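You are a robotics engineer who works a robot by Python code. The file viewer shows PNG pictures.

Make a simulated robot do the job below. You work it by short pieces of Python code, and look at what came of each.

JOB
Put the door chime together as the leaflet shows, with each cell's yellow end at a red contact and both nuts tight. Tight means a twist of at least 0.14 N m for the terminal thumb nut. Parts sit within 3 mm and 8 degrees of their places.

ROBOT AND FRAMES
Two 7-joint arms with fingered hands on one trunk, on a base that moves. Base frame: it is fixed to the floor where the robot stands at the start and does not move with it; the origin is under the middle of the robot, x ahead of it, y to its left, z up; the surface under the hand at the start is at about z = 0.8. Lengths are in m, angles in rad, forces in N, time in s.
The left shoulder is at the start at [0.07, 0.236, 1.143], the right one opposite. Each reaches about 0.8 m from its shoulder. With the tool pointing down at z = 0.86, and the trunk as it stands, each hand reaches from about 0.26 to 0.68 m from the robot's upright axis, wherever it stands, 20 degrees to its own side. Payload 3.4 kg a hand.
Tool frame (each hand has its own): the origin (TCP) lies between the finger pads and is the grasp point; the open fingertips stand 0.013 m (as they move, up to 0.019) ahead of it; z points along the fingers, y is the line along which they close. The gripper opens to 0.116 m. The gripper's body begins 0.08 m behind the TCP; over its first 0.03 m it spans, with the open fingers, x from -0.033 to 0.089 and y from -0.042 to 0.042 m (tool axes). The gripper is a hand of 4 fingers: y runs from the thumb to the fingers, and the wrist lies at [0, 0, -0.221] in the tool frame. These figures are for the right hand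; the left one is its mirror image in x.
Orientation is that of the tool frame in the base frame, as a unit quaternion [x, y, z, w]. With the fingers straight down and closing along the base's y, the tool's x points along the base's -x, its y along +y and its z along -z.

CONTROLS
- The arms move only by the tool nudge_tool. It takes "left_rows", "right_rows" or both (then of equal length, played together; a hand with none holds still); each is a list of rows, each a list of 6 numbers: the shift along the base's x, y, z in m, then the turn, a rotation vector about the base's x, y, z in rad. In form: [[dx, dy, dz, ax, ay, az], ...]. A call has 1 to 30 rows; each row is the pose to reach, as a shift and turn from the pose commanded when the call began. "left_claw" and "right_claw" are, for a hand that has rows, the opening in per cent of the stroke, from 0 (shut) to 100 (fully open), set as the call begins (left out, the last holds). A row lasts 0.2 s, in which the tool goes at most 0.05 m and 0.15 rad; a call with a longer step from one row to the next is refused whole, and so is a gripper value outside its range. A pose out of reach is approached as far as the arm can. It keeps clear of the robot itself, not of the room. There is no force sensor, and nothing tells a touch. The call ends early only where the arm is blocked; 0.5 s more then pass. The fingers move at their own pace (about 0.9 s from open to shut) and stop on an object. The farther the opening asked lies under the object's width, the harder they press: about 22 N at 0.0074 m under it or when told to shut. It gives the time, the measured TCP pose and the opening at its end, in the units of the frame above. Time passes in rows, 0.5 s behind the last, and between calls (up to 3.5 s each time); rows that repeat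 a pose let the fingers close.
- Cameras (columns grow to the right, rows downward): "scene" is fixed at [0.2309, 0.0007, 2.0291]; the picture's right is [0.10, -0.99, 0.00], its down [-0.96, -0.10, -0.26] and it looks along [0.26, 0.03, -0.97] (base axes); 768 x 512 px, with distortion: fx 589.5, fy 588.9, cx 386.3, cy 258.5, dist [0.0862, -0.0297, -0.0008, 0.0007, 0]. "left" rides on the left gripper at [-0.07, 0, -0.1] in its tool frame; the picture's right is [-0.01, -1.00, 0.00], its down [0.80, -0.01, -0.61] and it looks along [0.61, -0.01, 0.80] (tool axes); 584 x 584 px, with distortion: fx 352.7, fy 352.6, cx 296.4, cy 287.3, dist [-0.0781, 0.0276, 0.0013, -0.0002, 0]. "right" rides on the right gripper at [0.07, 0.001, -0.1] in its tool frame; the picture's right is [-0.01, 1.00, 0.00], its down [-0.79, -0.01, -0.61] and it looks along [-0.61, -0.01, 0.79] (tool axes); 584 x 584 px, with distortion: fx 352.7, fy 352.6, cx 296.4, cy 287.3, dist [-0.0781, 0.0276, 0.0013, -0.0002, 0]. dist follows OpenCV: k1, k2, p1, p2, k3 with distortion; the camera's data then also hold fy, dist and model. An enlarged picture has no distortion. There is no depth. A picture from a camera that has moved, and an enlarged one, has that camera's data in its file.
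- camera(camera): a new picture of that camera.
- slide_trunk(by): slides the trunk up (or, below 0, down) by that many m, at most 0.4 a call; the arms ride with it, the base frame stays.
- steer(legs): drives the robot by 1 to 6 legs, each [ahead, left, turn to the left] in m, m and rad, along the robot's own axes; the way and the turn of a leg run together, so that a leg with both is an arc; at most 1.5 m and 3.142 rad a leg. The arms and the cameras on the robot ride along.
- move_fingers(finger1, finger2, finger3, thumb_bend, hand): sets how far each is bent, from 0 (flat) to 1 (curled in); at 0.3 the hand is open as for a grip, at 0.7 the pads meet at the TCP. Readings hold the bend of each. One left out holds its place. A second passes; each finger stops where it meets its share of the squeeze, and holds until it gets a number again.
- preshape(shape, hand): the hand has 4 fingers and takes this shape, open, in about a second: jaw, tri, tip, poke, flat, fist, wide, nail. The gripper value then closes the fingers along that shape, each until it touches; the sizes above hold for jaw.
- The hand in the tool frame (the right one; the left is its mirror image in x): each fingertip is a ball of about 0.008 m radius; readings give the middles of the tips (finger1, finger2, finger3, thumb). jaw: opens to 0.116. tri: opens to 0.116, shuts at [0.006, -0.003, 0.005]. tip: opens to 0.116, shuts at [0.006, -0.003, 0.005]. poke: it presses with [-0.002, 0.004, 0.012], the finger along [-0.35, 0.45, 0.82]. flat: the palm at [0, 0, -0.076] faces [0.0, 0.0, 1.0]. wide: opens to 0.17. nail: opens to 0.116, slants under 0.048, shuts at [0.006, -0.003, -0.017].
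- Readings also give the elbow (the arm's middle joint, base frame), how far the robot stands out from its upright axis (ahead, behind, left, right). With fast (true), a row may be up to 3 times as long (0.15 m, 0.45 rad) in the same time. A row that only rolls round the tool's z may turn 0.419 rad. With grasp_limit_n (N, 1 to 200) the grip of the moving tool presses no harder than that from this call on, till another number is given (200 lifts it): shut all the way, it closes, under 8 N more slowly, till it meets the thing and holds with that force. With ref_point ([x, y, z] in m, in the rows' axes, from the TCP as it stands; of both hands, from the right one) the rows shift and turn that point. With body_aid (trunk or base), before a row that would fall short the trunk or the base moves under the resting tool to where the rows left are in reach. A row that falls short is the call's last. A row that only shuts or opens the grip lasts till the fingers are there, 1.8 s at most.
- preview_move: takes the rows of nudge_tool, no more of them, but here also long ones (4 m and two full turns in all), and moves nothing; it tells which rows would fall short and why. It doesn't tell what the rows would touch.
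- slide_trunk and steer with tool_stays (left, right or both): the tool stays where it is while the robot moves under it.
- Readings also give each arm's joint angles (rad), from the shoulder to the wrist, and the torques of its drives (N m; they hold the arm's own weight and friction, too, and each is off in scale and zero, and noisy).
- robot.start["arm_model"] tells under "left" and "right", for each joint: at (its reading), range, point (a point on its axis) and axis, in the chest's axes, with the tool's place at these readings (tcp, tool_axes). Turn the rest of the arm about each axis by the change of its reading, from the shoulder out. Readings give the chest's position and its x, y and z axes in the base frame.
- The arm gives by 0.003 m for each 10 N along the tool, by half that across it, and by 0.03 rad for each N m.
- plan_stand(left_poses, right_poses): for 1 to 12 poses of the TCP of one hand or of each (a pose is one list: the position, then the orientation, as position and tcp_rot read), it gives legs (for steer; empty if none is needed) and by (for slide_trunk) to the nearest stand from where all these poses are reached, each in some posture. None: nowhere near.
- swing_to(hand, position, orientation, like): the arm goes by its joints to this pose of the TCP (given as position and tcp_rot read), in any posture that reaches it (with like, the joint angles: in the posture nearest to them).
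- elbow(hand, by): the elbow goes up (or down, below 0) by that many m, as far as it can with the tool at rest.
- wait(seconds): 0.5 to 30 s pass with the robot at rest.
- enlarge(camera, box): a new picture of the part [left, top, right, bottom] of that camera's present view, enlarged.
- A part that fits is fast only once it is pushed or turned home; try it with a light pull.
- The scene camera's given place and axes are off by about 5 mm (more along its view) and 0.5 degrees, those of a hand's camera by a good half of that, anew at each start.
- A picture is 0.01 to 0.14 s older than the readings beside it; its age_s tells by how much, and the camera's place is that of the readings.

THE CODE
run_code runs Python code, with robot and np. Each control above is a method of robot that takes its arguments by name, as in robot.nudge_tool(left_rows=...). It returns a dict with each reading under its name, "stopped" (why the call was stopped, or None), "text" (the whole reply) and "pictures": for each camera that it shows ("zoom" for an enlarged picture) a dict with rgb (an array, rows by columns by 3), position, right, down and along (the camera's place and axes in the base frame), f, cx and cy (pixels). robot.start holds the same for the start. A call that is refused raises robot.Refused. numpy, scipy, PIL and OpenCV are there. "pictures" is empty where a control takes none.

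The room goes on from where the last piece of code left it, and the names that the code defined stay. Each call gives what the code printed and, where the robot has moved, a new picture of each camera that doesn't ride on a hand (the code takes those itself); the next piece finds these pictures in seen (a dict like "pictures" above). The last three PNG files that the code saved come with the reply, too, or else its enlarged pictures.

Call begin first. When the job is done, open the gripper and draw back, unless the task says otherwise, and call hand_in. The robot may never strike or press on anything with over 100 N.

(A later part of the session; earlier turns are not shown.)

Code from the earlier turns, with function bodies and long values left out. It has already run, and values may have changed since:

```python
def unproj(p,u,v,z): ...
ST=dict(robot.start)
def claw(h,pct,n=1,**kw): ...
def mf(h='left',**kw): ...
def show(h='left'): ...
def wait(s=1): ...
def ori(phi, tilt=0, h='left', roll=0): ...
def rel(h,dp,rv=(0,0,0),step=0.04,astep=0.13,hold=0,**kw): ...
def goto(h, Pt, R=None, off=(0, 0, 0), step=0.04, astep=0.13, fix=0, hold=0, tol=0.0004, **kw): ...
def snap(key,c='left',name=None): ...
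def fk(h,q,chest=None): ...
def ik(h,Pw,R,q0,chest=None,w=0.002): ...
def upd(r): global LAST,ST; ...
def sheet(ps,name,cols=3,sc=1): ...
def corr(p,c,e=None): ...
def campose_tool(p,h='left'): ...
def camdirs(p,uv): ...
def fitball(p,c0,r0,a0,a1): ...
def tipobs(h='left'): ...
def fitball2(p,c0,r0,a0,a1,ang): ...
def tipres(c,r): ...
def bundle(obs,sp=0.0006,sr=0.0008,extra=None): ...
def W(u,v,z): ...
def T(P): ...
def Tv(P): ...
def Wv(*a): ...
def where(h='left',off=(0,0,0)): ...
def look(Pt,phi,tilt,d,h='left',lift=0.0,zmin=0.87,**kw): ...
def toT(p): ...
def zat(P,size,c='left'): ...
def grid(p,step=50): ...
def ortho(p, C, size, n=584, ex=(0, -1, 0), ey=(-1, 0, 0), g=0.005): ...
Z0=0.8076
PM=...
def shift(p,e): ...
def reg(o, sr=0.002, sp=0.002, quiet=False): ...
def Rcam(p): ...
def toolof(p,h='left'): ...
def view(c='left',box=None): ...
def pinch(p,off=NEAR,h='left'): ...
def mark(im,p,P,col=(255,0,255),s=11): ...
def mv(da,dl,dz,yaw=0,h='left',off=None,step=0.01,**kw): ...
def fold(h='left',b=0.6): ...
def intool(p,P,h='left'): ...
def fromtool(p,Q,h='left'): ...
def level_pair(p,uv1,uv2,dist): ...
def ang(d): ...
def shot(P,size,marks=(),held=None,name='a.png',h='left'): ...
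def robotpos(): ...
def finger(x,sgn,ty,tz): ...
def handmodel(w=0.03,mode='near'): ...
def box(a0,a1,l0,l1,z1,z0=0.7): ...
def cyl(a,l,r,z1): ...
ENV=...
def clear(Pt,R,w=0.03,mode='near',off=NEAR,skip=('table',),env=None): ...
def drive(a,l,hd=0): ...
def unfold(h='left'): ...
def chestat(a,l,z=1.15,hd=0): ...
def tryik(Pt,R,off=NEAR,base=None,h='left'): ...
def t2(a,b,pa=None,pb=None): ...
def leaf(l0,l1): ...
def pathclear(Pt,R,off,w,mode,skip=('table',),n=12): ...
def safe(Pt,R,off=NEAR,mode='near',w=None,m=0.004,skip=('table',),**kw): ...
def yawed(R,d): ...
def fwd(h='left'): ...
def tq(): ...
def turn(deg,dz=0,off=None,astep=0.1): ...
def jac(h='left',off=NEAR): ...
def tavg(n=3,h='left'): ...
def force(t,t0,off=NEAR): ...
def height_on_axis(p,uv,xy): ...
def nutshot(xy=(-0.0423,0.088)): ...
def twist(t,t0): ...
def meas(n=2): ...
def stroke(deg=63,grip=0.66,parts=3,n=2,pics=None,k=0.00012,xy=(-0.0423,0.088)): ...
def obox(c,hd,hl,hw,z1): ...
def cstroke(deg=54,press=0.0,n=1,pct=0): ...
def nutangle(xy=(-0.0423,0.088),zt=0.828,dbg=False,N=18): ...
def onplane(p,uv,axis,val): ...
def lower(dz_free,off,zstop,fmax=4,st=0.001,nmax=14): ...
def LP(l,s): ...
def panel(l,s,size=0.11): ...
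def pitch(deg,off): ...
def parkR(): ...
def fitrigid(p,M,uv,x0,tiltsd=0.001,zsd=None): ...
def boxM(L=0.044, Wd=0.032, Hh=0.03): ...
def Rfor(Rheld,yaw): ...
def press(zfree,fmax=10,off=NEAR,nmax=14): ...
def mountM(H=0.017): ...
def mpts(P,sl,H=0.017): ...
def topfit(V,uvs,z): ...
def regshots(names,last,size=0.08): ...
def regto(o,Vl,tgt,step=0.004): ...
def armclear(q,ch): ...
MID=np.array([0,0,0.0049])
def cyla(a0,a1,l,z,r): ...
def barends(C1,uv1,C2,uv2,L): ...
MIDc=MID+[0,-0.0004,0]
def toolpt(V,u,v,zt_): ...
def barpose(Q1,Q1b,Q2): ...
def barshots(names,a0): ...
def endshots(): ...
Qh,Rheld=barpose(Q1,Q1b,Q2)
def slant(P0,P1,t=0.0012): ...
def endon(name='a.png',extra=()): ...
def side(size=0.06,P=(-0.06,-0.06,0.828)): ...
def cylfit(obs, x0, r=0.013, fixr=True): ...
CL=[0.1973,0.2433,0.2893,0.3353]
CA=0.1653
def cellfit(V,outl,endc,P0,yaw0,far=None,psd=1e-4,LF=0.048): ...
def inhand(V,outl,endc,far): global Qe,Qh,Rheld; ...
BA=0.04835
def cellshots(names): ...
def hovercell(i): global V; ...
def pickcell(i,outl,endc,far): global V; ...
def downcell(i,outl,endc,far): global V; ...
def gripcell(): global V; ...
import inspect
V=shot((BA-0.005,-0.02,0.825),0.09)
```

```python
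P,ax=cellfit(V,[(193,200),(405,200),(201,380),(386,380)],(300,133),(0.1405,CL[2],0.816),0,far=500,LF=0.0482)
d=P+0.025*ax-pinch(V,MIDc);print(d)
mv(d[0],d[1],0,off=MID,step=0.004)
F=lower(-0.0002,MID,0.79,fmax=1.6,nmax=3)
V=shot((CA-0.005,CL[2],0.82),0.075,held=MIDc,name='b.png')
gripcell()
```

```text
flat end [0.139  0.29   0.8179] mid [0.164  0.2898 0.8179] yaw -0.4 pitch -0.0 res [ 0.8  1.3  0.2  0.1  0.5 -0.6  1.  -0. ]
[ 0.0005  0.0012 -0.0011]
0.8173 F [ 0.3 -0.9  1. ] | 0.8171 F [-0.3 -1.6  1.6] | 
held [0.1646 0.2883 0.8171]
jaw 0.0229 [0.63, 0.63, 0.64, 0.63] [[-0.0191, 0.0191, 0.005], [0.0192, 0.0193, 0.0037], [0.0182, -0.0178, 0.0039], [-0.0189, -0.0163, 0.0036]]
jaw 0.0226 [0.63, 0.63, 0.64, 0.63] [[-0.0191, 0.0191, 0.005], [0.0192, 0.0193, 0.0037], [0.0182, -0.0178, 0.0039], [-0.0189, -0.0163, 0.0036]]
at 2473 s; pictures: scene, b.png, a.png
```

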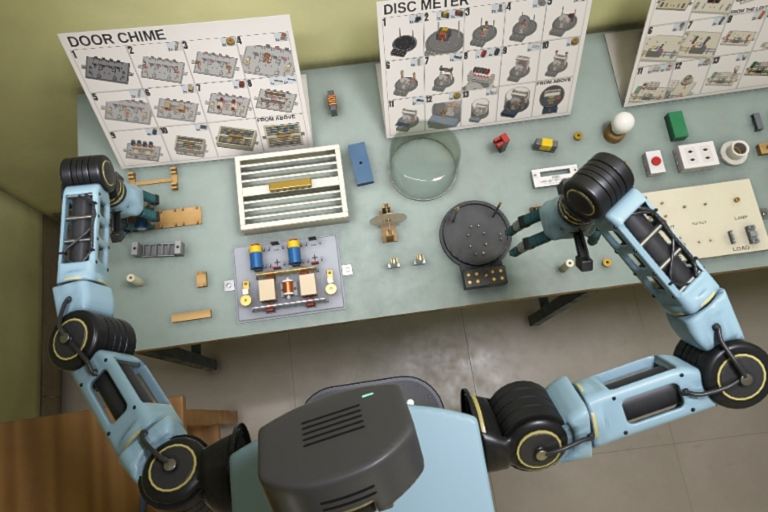

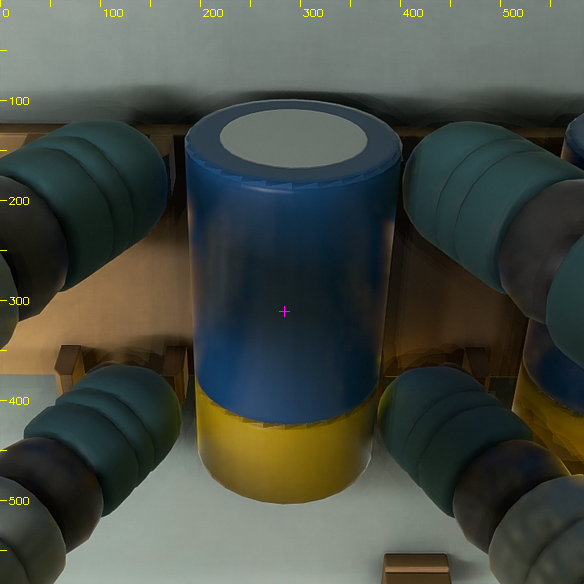

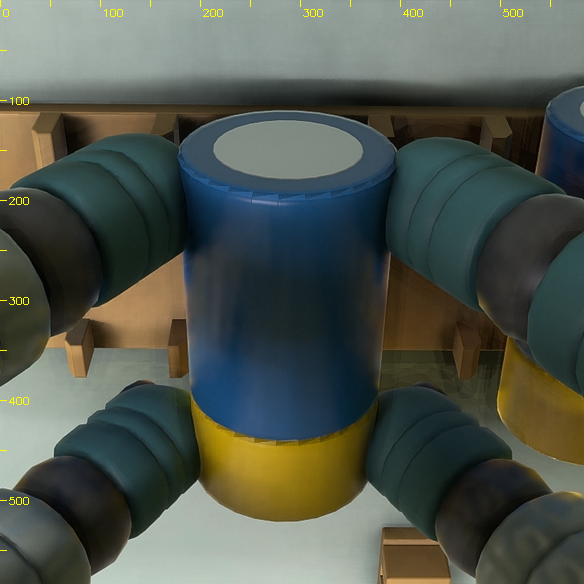

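```python
inhand(V,[(186,300),(384,300),(191,390),(378,390)],(288,149),521)
mv(0,0,0.08,off=MID)
Rm180=Rfor(Rheld,180)
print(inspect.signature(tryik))
print(clear((BA,-0.06,0.83),Rm180,0.026,'all',Qh)[:5])
goto('left',(0.05,0.05,0.93),Rfor(Rheld,0),off=Qh,step=0.03)
r=goto('left',(0.045,0.0,0.93),Rfor(Rheld,80),off=Qh,step=0.03);where('left',Qh)
r=goto('left',(BA,-0.04,0.93),Rfor(Rheld,140),off=Qh,step=0.03);where('left',Qh)
r=goto('left',(BA,-0.06,0.92),Rm180,off=Qh,step=0.03);where('left',Qh);show()
V=shot(fromtool(view(),Qh+[-0.005,0,0.005]),0.14,held=np.array([Qe,Qh]))
```

```text
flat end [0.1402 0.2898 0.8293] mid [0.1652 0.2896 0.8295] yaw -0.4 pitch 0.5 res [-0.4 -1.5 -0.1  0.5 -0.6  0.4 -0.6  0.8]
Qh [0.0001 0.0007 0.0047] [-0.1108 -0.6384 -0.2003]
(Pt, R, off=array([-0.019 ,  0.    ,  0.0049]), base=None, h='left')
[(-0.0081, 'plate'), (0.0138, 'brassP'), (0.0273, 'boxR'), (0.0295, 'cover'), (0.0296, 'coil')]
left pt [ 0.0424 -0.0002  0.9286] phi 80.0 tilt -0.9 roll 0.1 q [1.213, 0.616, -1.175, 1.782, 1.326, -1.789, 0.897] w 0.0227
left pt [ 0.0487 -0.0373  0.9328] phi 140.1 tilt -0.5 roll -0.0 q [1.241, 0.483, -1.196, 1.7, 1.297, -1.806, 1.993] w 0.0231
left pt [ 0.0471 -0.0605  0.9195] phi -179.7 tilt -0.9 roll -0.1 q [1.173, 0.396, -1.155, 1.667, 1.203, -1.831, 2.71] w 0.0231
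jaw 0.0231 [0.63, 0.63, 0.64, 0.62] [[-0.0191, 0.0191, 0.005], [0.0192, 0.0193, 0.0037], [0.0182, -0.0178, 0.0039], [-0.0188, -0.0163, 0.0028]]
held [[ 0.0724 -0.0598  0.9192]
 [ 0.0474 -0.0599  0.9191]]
at 2486 s; pictures: scene, a.png
```

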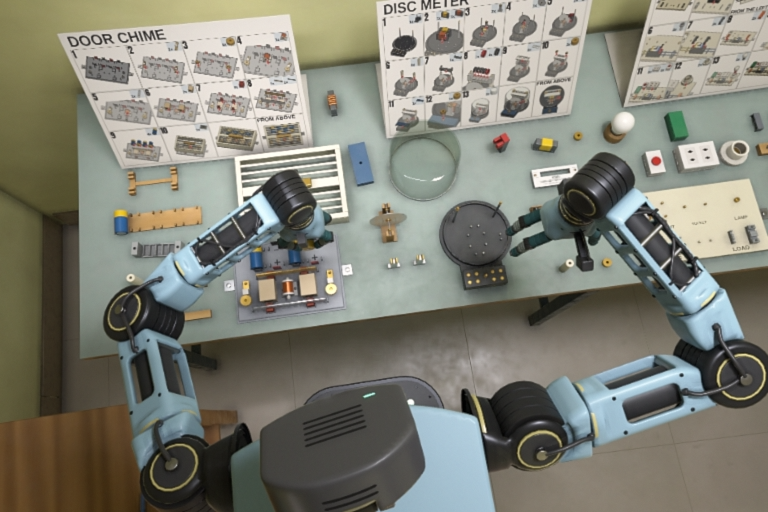

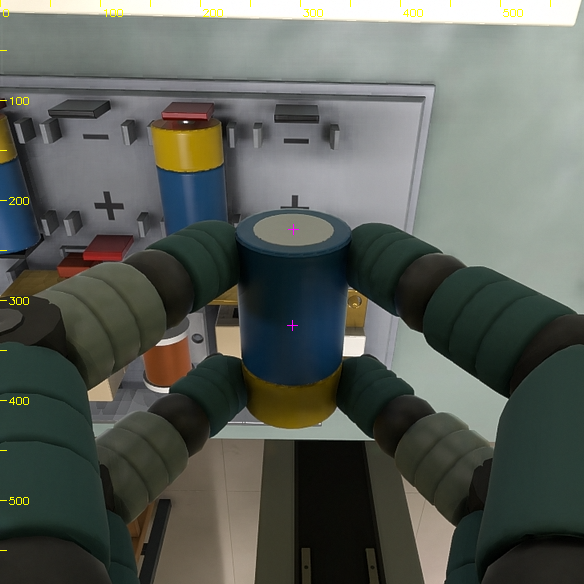

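```python
goto('left',(BA,-0.06,0.905),Rm180,off=Qh,step=0.01,fix=1);wait(0.5)
PM['M4']=(0.0627,-0.06,0.8076);PM['M2']=(0.0627,0.02,0.8076);PM['RR']=(0.084,-0.1143,0.8022)
Vs=cellshots(['P2','P4','M2','M4','RR'])
```

```text
held [[ 0.0741 -0.0607  0.9054]
 [ 0.0491 -0.0608  0.9053]]
at 2488 s; pictures: scene, a.png
```

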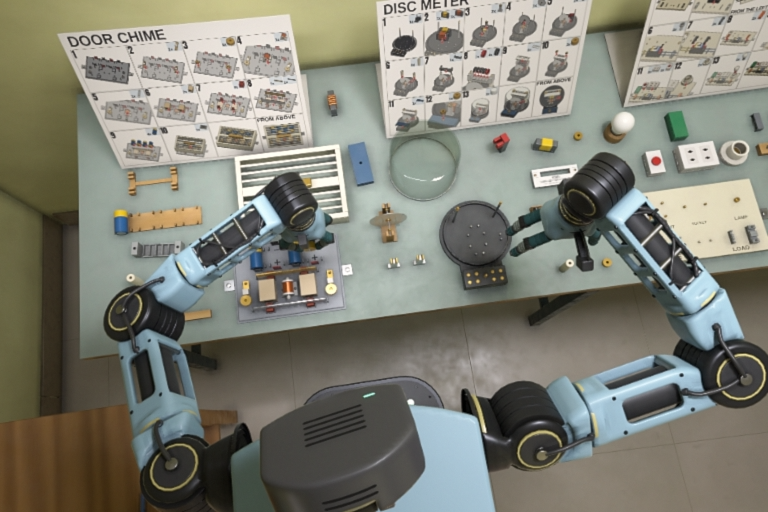

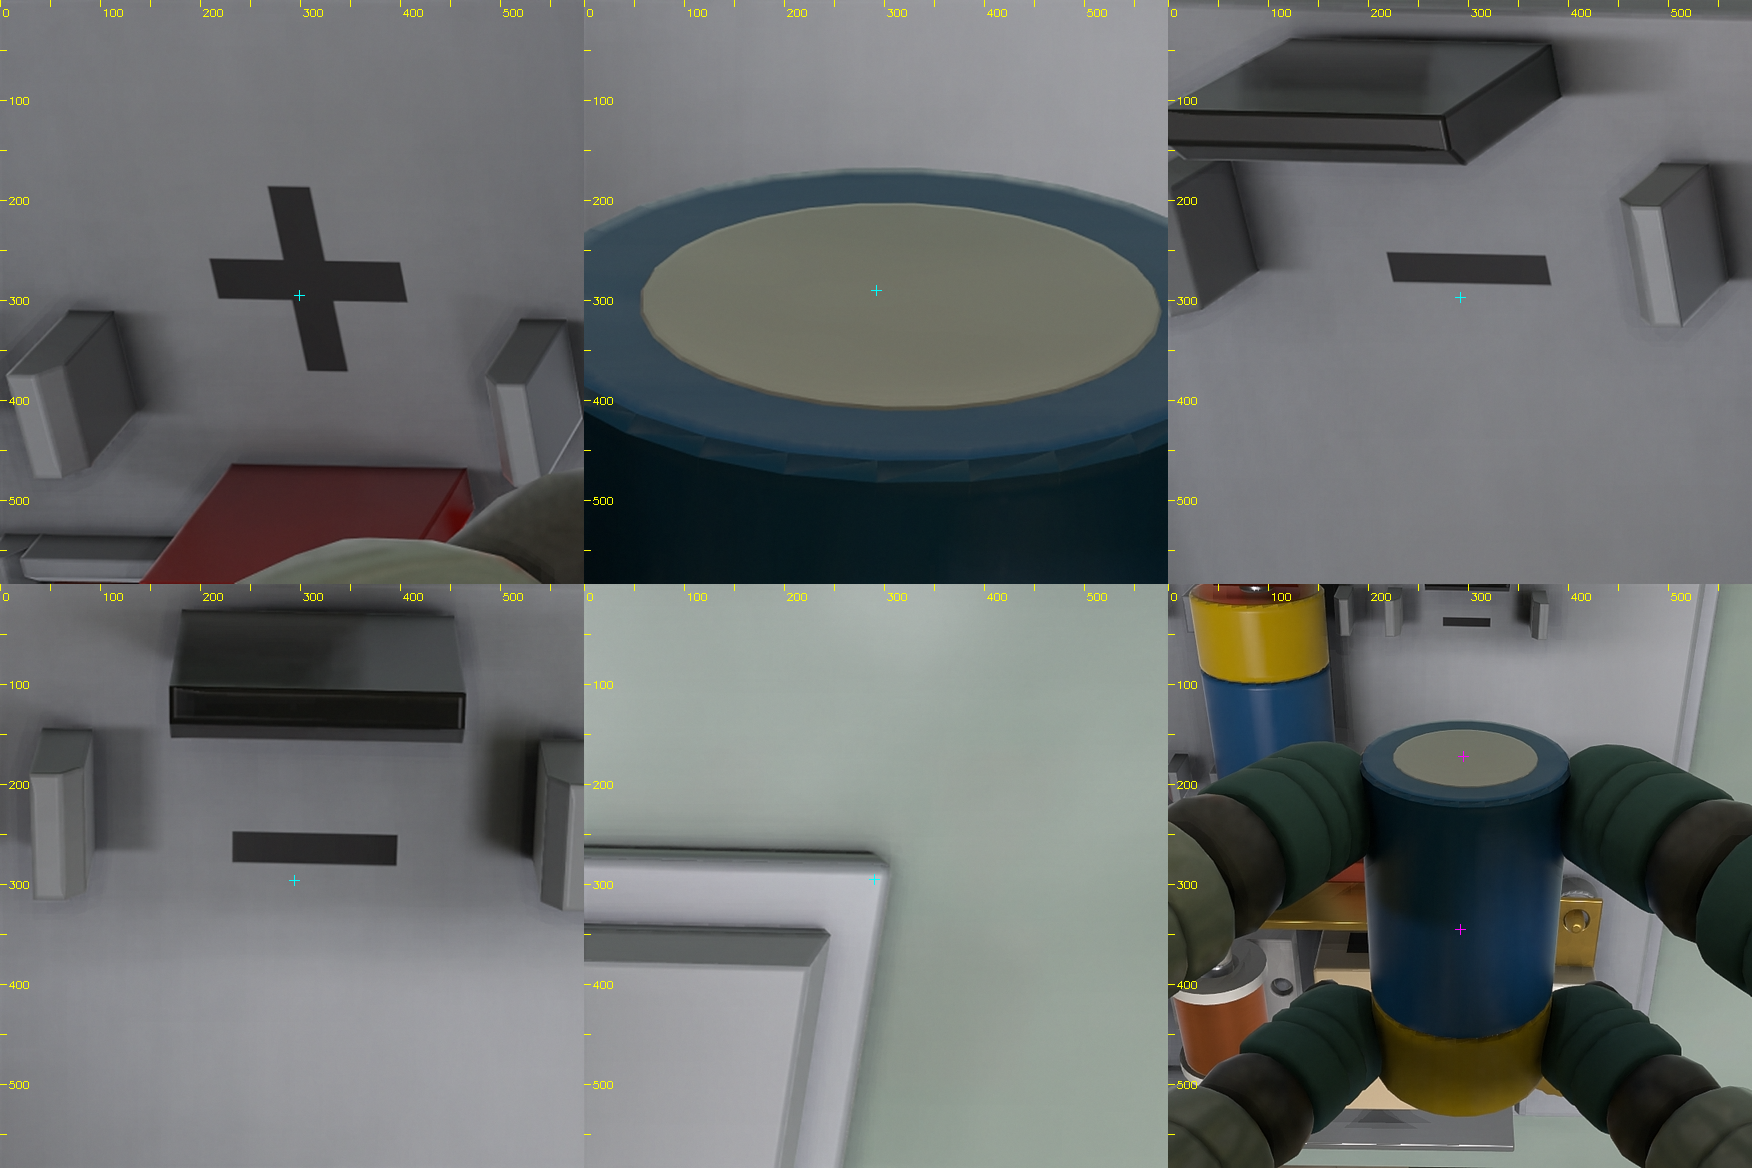

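```python
e=reg([(Vs[0],308,279,'P2'),(Vs[4],305,277,'RR')])
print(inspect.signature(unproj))
m2=unproj(shift(Vs[2],e),301,268,Z0);m4=unproj(shift(Vs[3],e),315,265,Z0);print(m2,m4)
for u,v in [(170,102),(465,109),(170,139),(465,145),(170,153),(464,158)]:
    print(u,v,unproj(shift(Vs[3],e),u,v,0.8276))
print('red contact B base', unproj(shift(Vs[0],e),232,464,Z0), unproj(shift(Vs[0],e),467,469,Z0))
print('black contact D base', unproj(shift(Vs[3],e),183,26,Z0), unproj(shift(Vs[3],e),454,32,Z0))
```

```text
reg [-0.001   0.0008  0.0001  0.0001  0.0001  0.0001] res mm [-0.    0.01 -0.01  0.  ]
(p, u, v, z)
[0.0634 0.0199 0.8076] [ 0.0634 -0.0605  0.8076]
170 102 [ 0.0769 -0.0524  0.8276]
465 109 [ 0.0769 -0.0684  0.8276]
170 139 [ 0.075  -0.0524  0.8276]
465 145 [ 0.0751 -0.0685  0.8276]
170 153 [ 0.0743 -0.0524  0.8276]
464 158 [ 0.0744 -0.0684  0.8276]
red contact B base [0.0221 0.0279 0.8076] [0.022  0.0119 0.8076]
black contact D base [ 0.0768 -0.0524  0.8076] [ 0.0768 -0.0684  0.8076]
at 2488 s; pictures: none, as the robot has not moved
```

```python
PM['M2']=(0.0634,0.02,0.8076);PM['M4']=(0.0634,-0.0603,0.8076)
BF=0.0479
d=regto([(Vs[0],308,279,'P2'),(Vs[4],305,277,'RR')],Vs[-1],(BF,-0.0602,0.846))
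mv(d[0],d[1],d[2],off=Qh,step=0.01);wait(0.5);show()
Vs=cellshots(['M2','M4','RR'])
```

```text
reg [-0.001   0.0008  0.0001  0.0001  0.0001  0.0001] res mm [-0.    0.01 -0.01  0.  ]
held at [ 0.048  -0.0601  0.9055] [   0.1478    0.2834 -179.7403]
d [-0.0001 -0.0001 -0.0595]
jaw 0.0231 [0.63, 0.63, 0.64, 0.62] [[-0.0188, 0.0188, 0.0044], [0.0188, 0.0176, 0.0043], [0.0182, -0.0178, 0.0039], [-0.0189, -0.0165, 0.0036]]
held [[ 0.0732 -0.0599  0.8441]
 [ 0.0482 -0.06    0.8442]]
at 2490 s; pictures: scene, a.png
```

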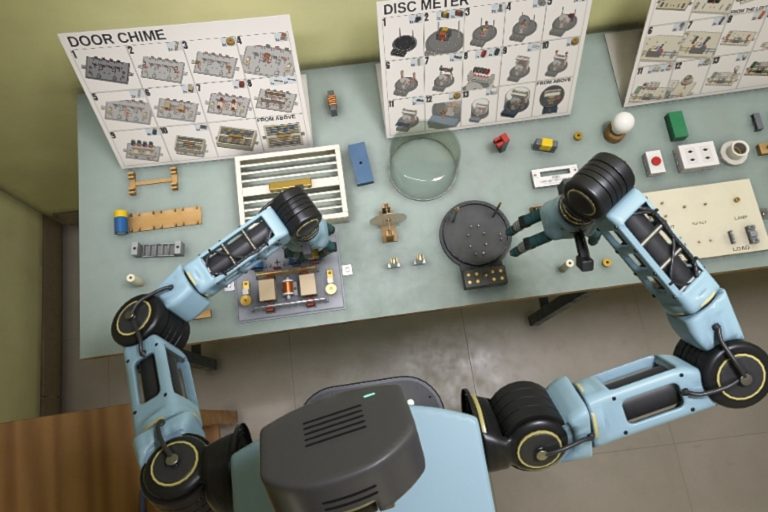

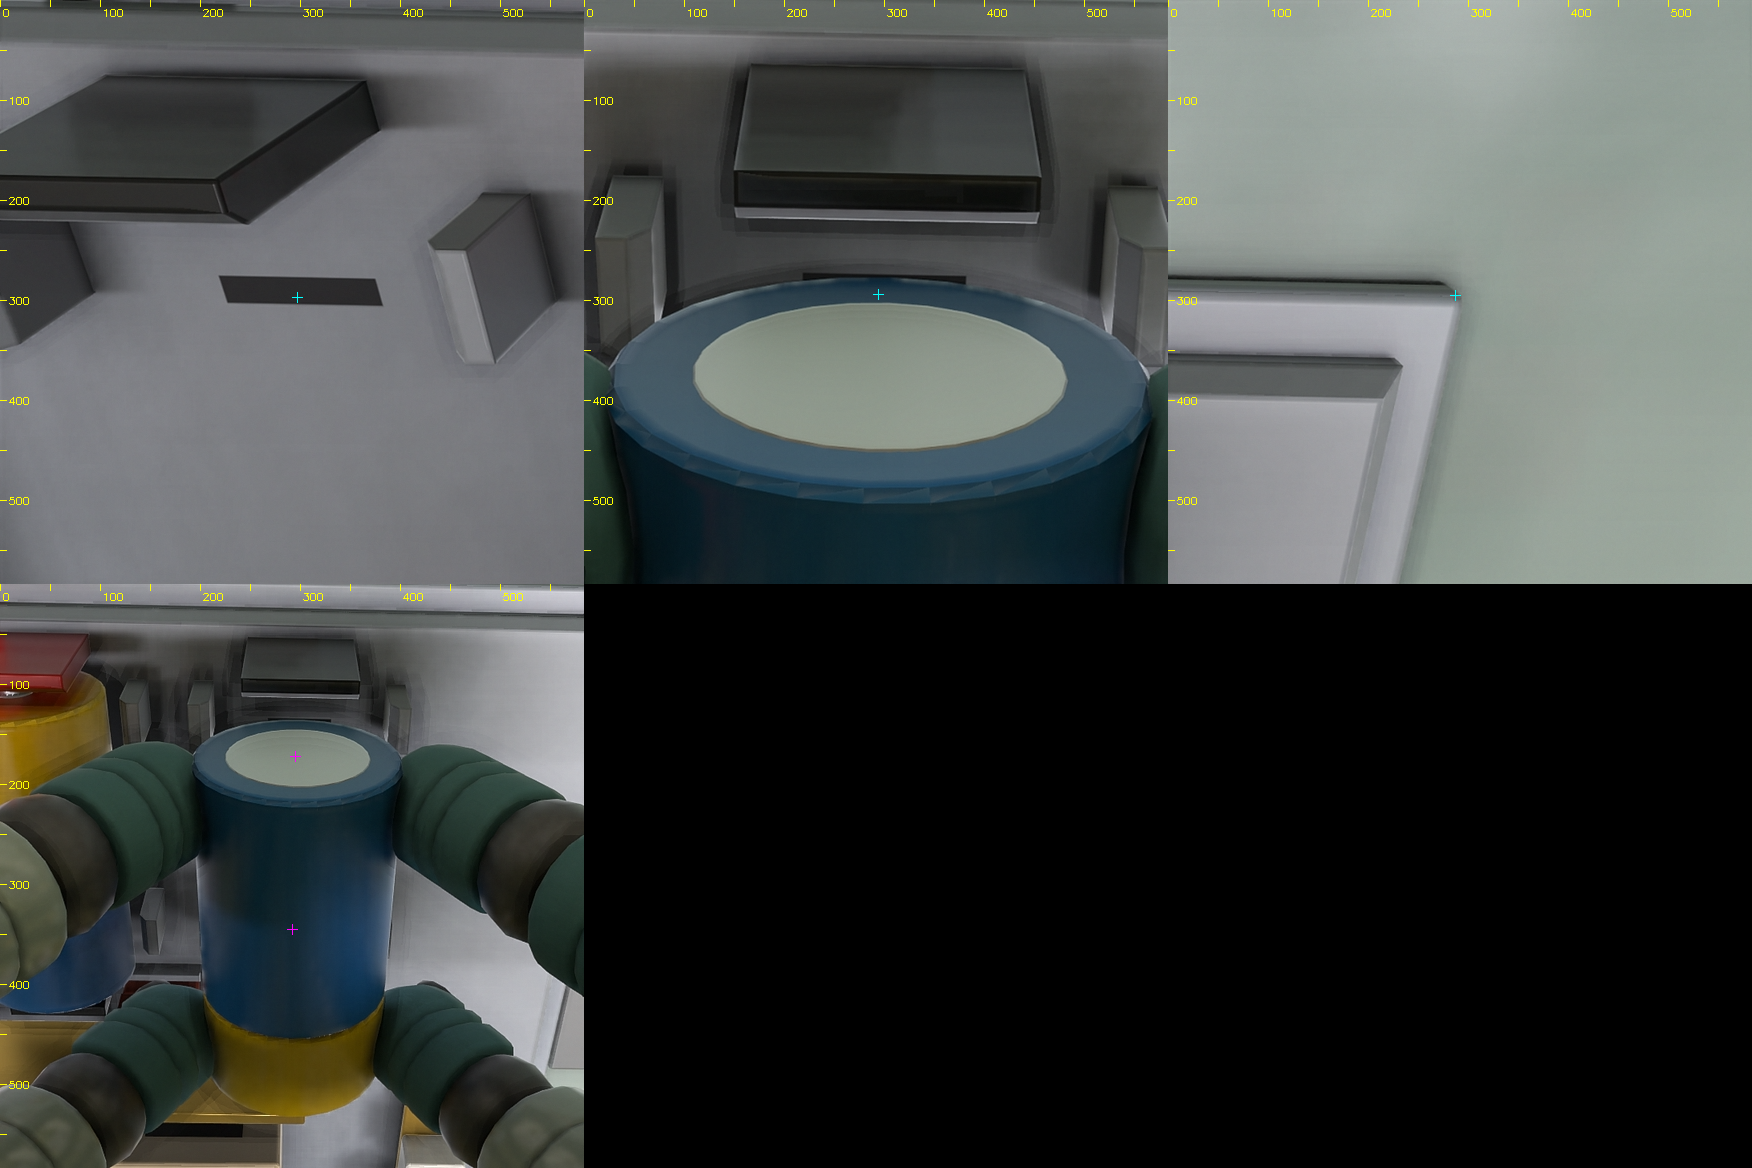

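```python
d=regto([(Vs[0],301,291,'M2'),(Vs[2],293,293,'RR')],Vs[-1],(0.0483,-0.060,0.837))
mv(d[0],d[1],0,off=Qh,step=0.004)
F=lower(d[2],Qh,0.8262,fmax=1.3,st=0.0015,nmax=8);show()
Vs=cellshots(['M2','RR'])
```

```text
reg [-0.0002  0.0003  0.0001  0.0004  0.      0.0012] res mm [ 0.01  0.04 -0.01 -0.04]
held at [ 0.0479 -0.0597  0.8442] [  -0.0564    0.2612 -179.782 ]
d [ 0.0004 -0.0003 -0.0072]
0.8350 F [-0.5 -0.2 -0.3] | 0.8341 F [-0.4 -0.2 -0.2] | 0.8330 F [-3.2 -0.2  0.4] | 0.8317 F [-1.1 -0.3 -0. ] | 0.8307 F [-0.5 -0.1 -0.2] | 0.8293 F [-2.8  0.1  0.6] | 0.8283 F [-3.6 -0.3  0.5] | 0.8265 F [-3.8 -0.2  0.7] | 
jaw 0.0231 [0.63, 0.63, 0.64, 0.62] [[-0.0188, 0.0188, 0.0044], [0.0188, 0.0176, 0.0043], [0.0182, -0.0178, 0.0039], [-0.0187, -0.017, 0.0039]]
held [[ 0.0741 -0.0605  0.8266]
 [ 0.0491 -0.0606  0.8265]]
at 2505 s; pictures: scene, a.png
```

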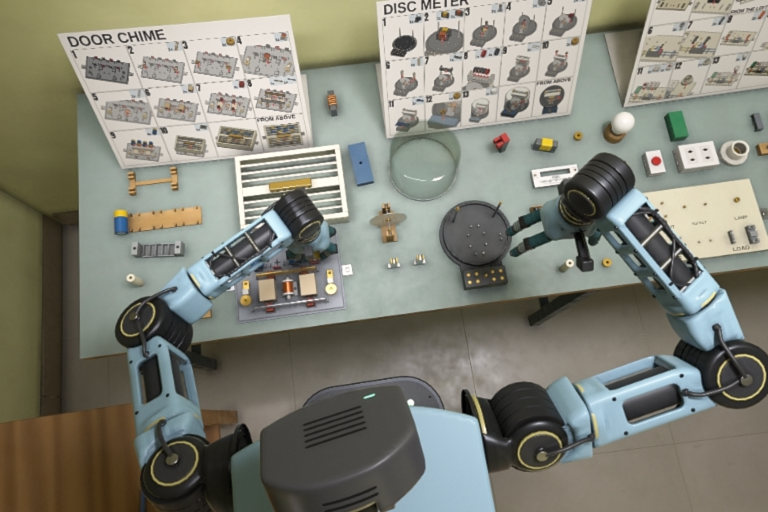

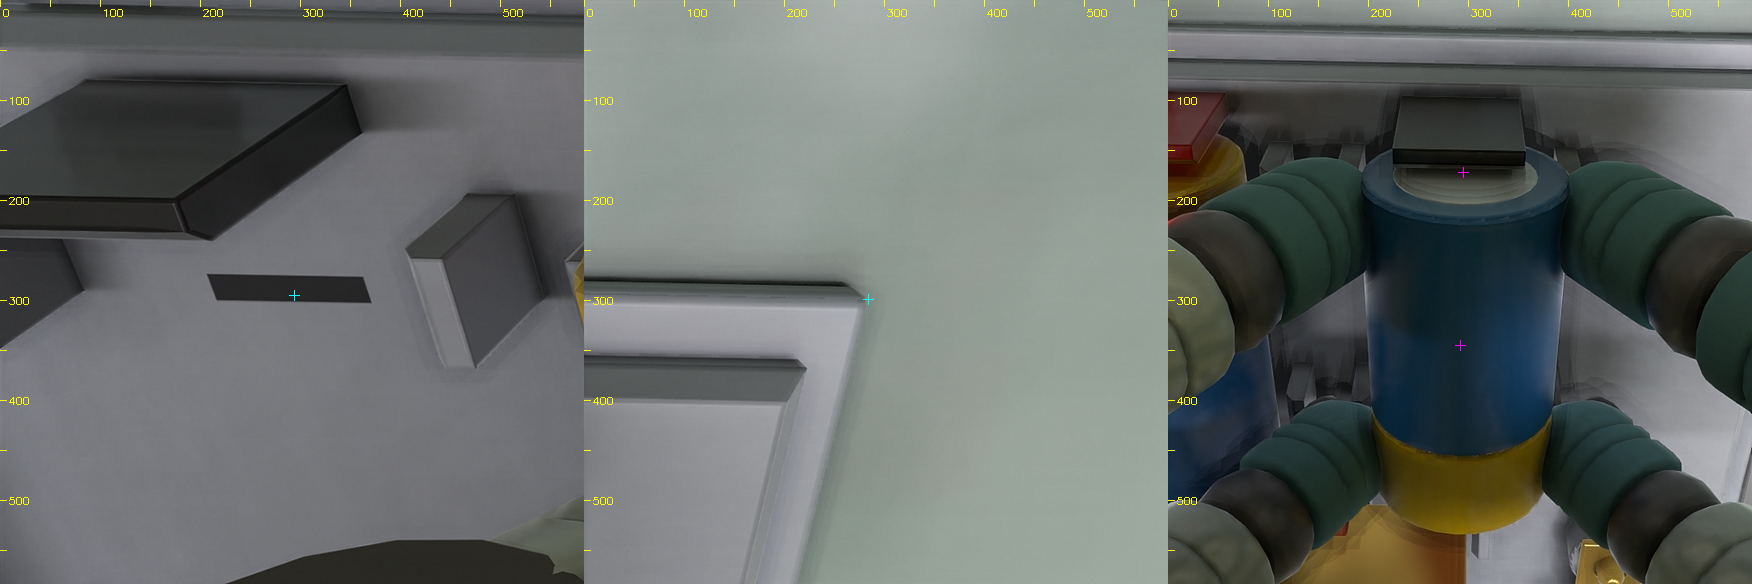

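```python
t0=tavg(2).mean(0)
mv(-0.0012,0,0.0012,off=MID);print(force(tavg(2).mean(0),t0),fromtool(view(),Qh))
t0=tavg(2).mean(0)
claw('left',26,4,grasp_limit_n=200);wait(0.5);show();print(force(tavg(2).mean(0),t0))
V=shot((BA+0.005,-0.05,0.825),0.1)
```

```text
[ 2.32   -0.3715 -0.8651] [ 0.0489 -0.0604  0.8268]
jaw 0.0303 [0.6, 0.6, 0.6, 0.6] [[-0.0189, 0.0232, 0.0038], [0.0194, 0.0232, 0.004], [0.0192, -0.023, 0.0052], [-0.0189, -0.023, 0.0051]]
[1.3895 0.4376 1.1103]
at 2512 s; pictures: scene, a.png
```

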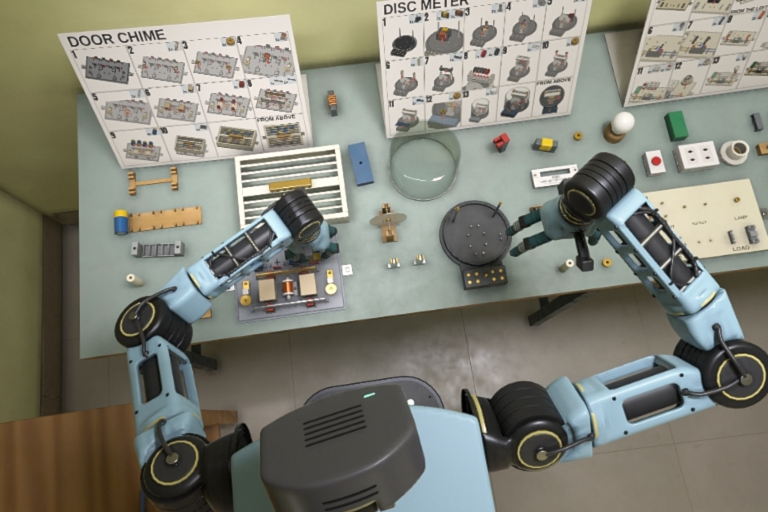

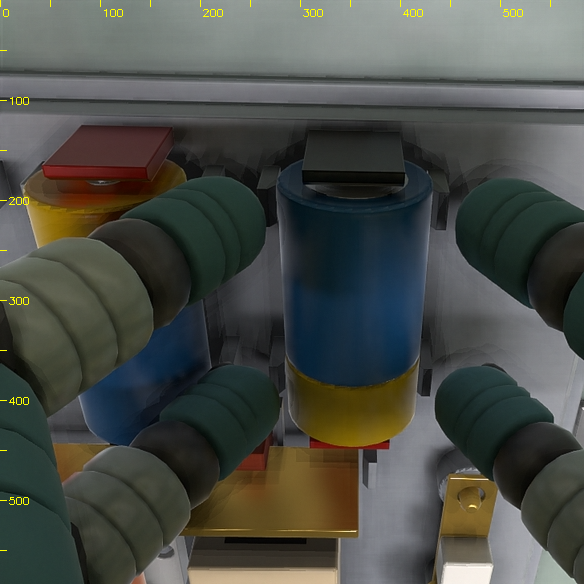

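```python
mv(0,0,0.026,off=MID,step=0.004)
goto('left',(BA,-0.06,0.853),None,off=MID,step=0.005)
claw('left',0,3);wait(0.5);press(0.843,fmax=10,off=MID)
mv(0,0,0.03,off=MID)
V0=shot((BA,-0.04,0.825),0.14,name='b.png')
mv(0,0,0.05,off=MID)
goto('left',(0.045,-0.02,0.93),ori(110,0),off=MID,step=0.03)
goto('left',(0.05,0.05,0.93),ori(40,0),off=MID,step=0.03)
goto('left',(0.1,0.2,0.9),ori(0,0),off=MID,step=0.03);where('left',MID)
print(clear((CA,CL[3],0.82),ori(0,0),0.03,'all',MID)[:5])
```

```text
0.8416 -0.2 | 0.8408 -0.4 | 0.8402 0.2 | 0.8393 0.8 | 0.8392 3.7 | 0.8391 5.1 | 0.8400 7.0 | 0.8399 11.5 | 
left pt [0.1004 0.1998 0.8994] phi 0.2 tilt -0.1 roll -0.2 q [1.257, 0.949, -1.25, 1.496, 1.382, -1.62, -1.061] w 0.0
[(-0.0183, 'cells'), (0.0183, 'greypart'), (0.0344, 'rack'), (0.0769, 'spacer'), (0.0928, 'leafC')]
at 2538 s; pictures: scene, b.png
```

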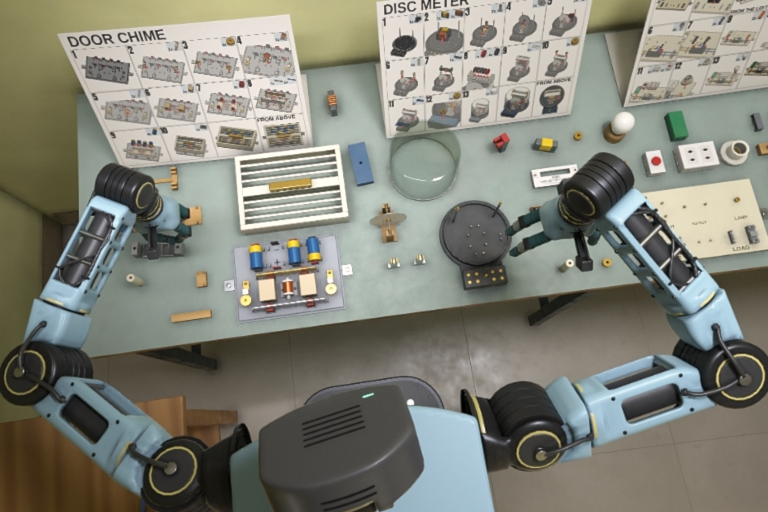

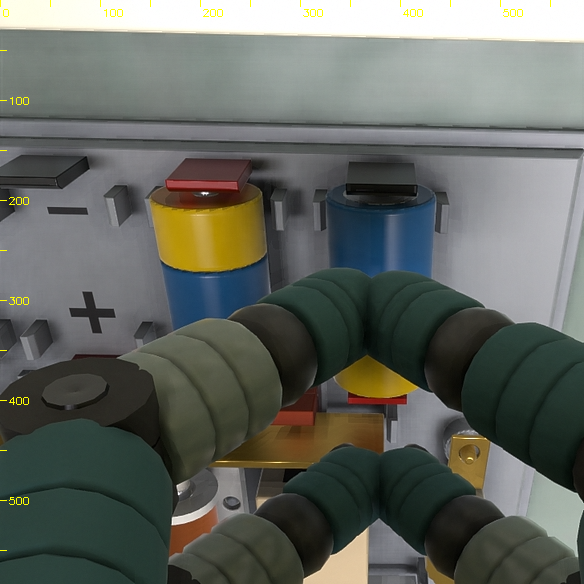

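```python
print({k:v for k,v in ST.items() if 'elbow' in k})
el=T(*ST['left_elbow']) if 'left_elbow' in ST else None
print(el, ENV['lwall'](np.array([el])) if el is not None else None)
```

```text
{'left_elbow': [0.2357, 0.4952, 1.1181], 'right_elbow': [0.3377, -0.4597, 1.189]}
Traceback (most recent call last):
  File "code266", line 2, in <module>
    el=T(*ST['left_elbow']) if 'left_elbow' in ST else None
       ~^^^^^^^^^^^^^^^^^^^
TypeError: T() takes 1 positional argument but 3 were given
at 2538 s; pictures: none, as the robot has not moved
```

```python
el=T(np.array(ST['left_elbow']));print(el, ENV['lwall'](np.array([el])))
```

```text
[-0.1811  0.322   1.1181] [0.528]
at 2538 s; pictures: none, as the robot has not moved
```

```python
mv(0,0,-0.02,off=MID);hovercell(3)
```

```text
jaw 0.0343 [0.58, 0.59, 0.58, 0.58] [[-0.019, 0.0257, 0.0056], [0.0194, 0.0245, 0.0042], [0.0188, -0.025, 0.0042], [-0.0191, -0.0242, 0.0037]]
left pt [0.1647 0.3369 0.8425] phi 0.3 tilt -0.4 roll 0.1 q [1.278, 0.66, -1.215, 0.536, 1.306, -1.463, -1.724] w 0.0343
held [0.1647 0.3366 0.8422]
at 2545 s; pictures: scene, a.png
```

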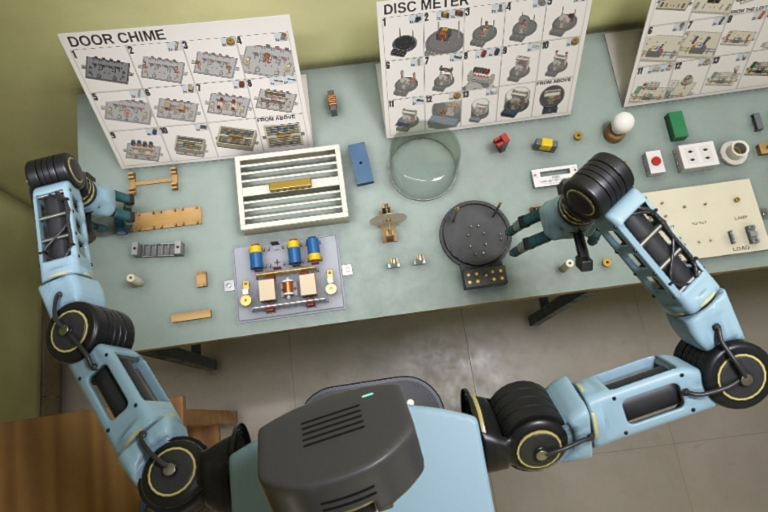

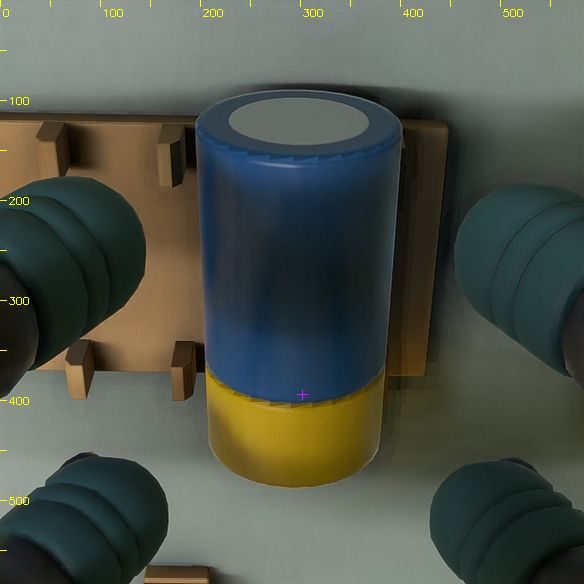

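```python
tryik((CA,CL[3],0.816),ori(0,0),MID)
r=robot.preview_move(left_rows=[[0,0,-0.026,0,0,0]]);print(r['text'][:500])
print(robotpos())
```

```text
[ 1.3635  0.5617 -1.7522  0.3327  1.7935 -1.3097 -1.8209] 0.0004 elbow [-0.1139  0.2349  1.1144]
every row is in reach
left fingertips at the last pose, as now bent (base frame): [[0.557, 0.561, 0.817], [0.594, 0.57, 0.818], [0.582, 0.618, 0.818], [0.545, 0.608, 0.818]]
robot at [-0.4229 -0.1246] heading 0.5 chest z 1.1697 [0.632, 0.263, 0.515, 0.572]
(array([-0.4229, -0.1246]), np.float64(0.00911162295317286))
at 2545 s; pictures: scene
```

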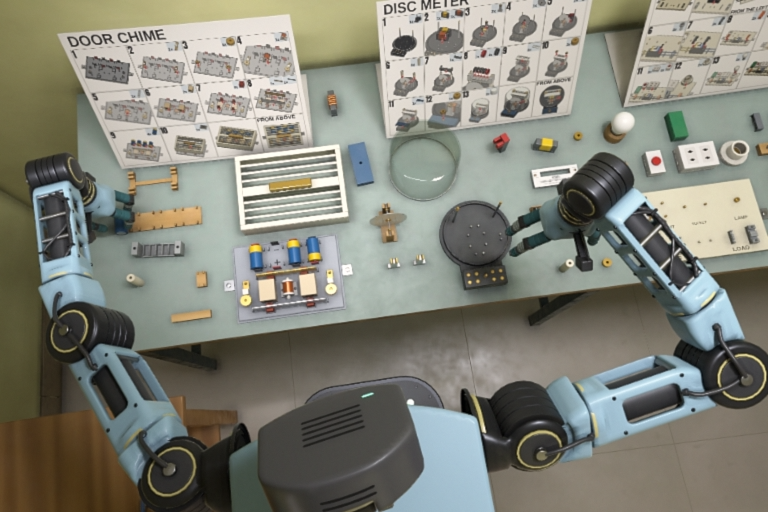

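```python
mv(-0.03,0,0.05,off=MID,step=0.02)
drive(-0.39,-0.12,0)
mv(0,0,-0.02,off=MID);hovercell(3)
```

```text
robot at [-0.4229 -0.1246] heading 0.5 chest z 1.1642 [0.599, 0.263, 0.515, 0.571]
robot at [-0.3871 -0.119 ] heading 0.0 chest z 1.165 [0.598, 0.263, 0.515, 0.571]
jaw 0.0344 [0.58, 0.58, 0.58, 0.58] [[-0.019, 0.0257, 0.0056], [0.0194, 0.0245, 0.0042], [0.0188, -0.025, 0.0042], [-0.0191, -0.0242, 0.0037]]
left pt [0.1638 0.3361 0.8412] phi -0.1 tilt -0.1 roll 0.1 q [1.206, 0.923, -1.257, 0.979, 1.381, -1.464, -1.538] w 0.0344
held [0.164  0.336  0.8407]
at 2555 s; pictures: scene, a.png
```

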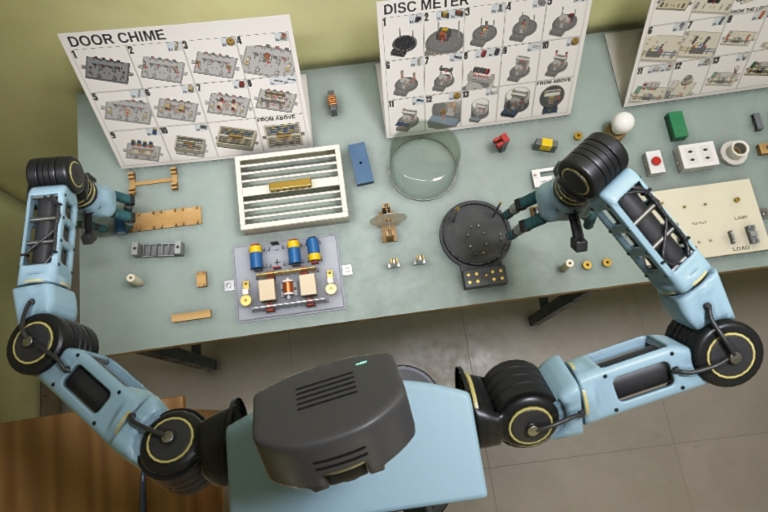

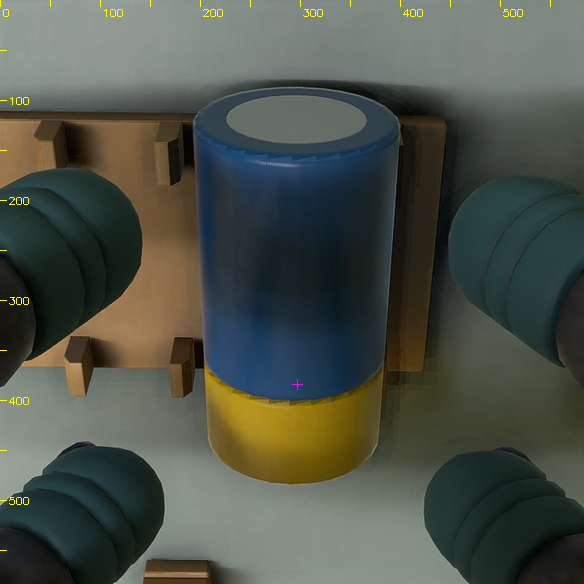

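```python
downcell(3,[(197,200),(395,200),(205,380),(383,380)],(297,119),484)
```

```text
flat end [0.1397 0.3357 0.8172] mid [0.1647 0.3358 0.8172] yaw 0.1 pitch 0.0 res [-0.4 -0.5  0.4  0.4 -0.1  0.  -0.1  0. ]
[ 0.0007 -0.0003 -0.0205] 0.09045666735409241
jaw 0.0283 [0.6, 0.6, 0.6, 0.6] [[-0.0195, 0.0235, 0.0046], [0.0186, 0.0233, 0.0045], [0.0189, -0.0229, 0.0048], [-0.0181, -0.0233, 0.0048]]
0.8211 F [ 0.2 -0.2 -0. ] | 0.8210 F [ 0.2 -0.2 -0.3] | 0.8200 F [ 0.2 -0.1 -0.2] | 0.8186 F [ 0.1 -0.1  0. ] | 0.8189 F [ 0.2 -0.5  0.2] | 0.8171 F [ 0.2 -1.   1.5] | 
held [0.1655 0.3365 0.817 ]
at 2569 s; pictures: scene, a.png
```

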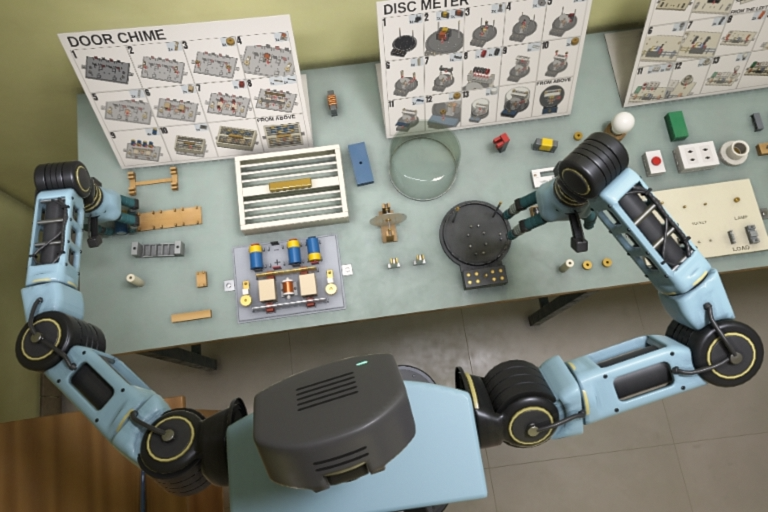

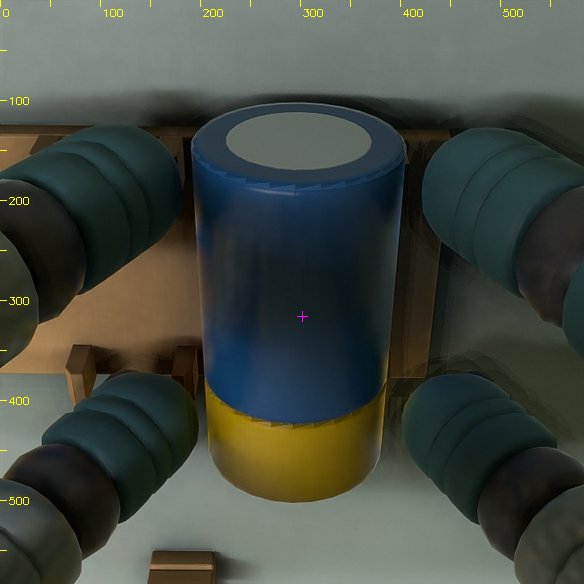

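```python
gripcell()
```

```text
jaw 0.0224 [0.63, 0.63, 0.64, 0.63] [[-0.0189, 0.0191, 0.0042], [0.0189, 0.0201, 0.0038], [0.0192, -0.016, 0.0043], [-0.0193, -0.0173, 0.0039]]
jaw 0.0223 [0.63, 0.63, 0.64, 0.63] [[-0.0189, 0.0191, 0.0042], [0.0189, 0.0201, 0.0038], [0.0192, -0.016, 0.0043], [-0.0193, -0.0173, 0.0039]]
at 2576 s; pictures: scene, a.png
```

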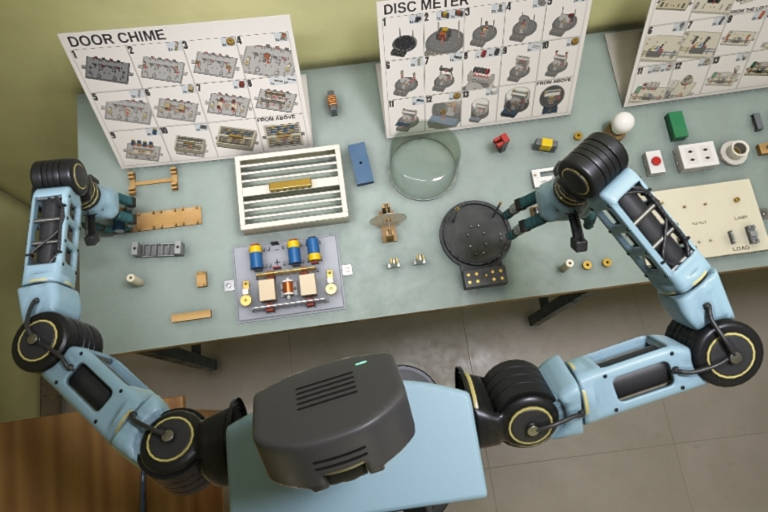

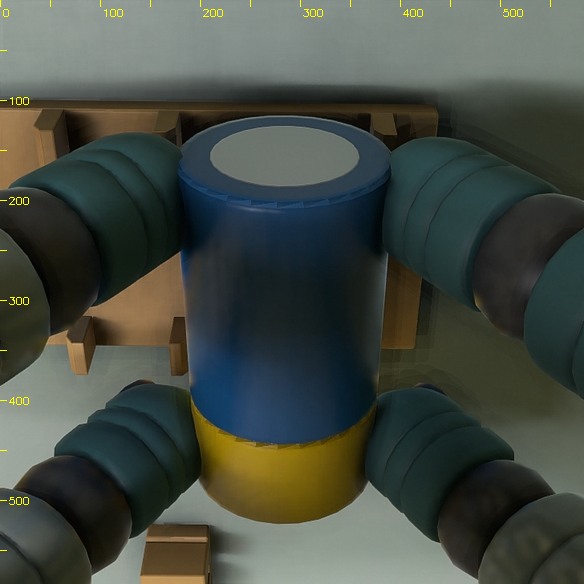

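```python
inhand(V,[(186,300),(383,300),(191,390),(377,390)],(285,156),523)
mv(0,0,0.08,off=MID)
Rm180=Rfor(Rheld,180)
goto('left',(0.07,0.12,0.93),Rfor(Rheld,0),off=Qh,step=0.03)
r=goto('left',(0.06,0.06,0.93),Rfor(Rheld,80),off=Qh,step=0.03);where('left',Qh)
r=goto('left',(BA,0.02,0.93),Rfor(Rheld,140),off=Qh,step=0.03);where('left',Qh)
r=goto('left',(BA,0.02,0.92),Rm180,off=Qh,step=0.03);where('left',Qh);show()
goto('left',(BF,0.02,0.856),Rm180,off=Qh,step=0.01,fix=1);wait(0.5)
PM['RL']=(0.084,0.1143,0.8022)
Vs=cellshots(['M2','RL','RR'])
```

```text
flat end [0.1421 0.3356 0.8278] mid [0.1671 0.3357 0.8279] yaw 0.2 pitch 0.3 res [-0.9 -0.7  0.4  0.3  0.1  0.3 -0.4  0.6]
Qh [0.0012 0.0008 0.0054] [-0.0249 -0.4245  0.2036]
left pt [0.0601 0.0603 0.9319] phi 80.0 tilt -0.4 roll -0.4 q [1.264, 0.843, -1.232, 1.913, 1.421, -1.735, 0.852] w 0.0222
left pt [0.049  0.0185 0.928 ] phi 139.7 tilt -0.4 roll 0.4 q [1.234, 0.726, -1.216, 1.932, 1.365, -1.768, 2.009] w 0.0215
left pt [0.0494 0.0201 0.9196] phi 179.5 tilt -0.4 roll 0.1 q [1.187, 0.724, -1.194, 1.929, 1.333, -1.772, 2.69] w 0.0215
jaw 0.0215 [0.63, 0.63, 0.64, 0.63] [[-0.0194, 0.0172, 0.0037], [0.0189, 0.0201, 0.0038], [0.0192, -0.016, 0.0043], [-0.0181, -0.0184, 0.0048]]
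held [[0.0728 0.0224 0.855 ]
 [0.0478 0.0224 0.8549]]
at 2591 s; pictures: scene, a.png
```

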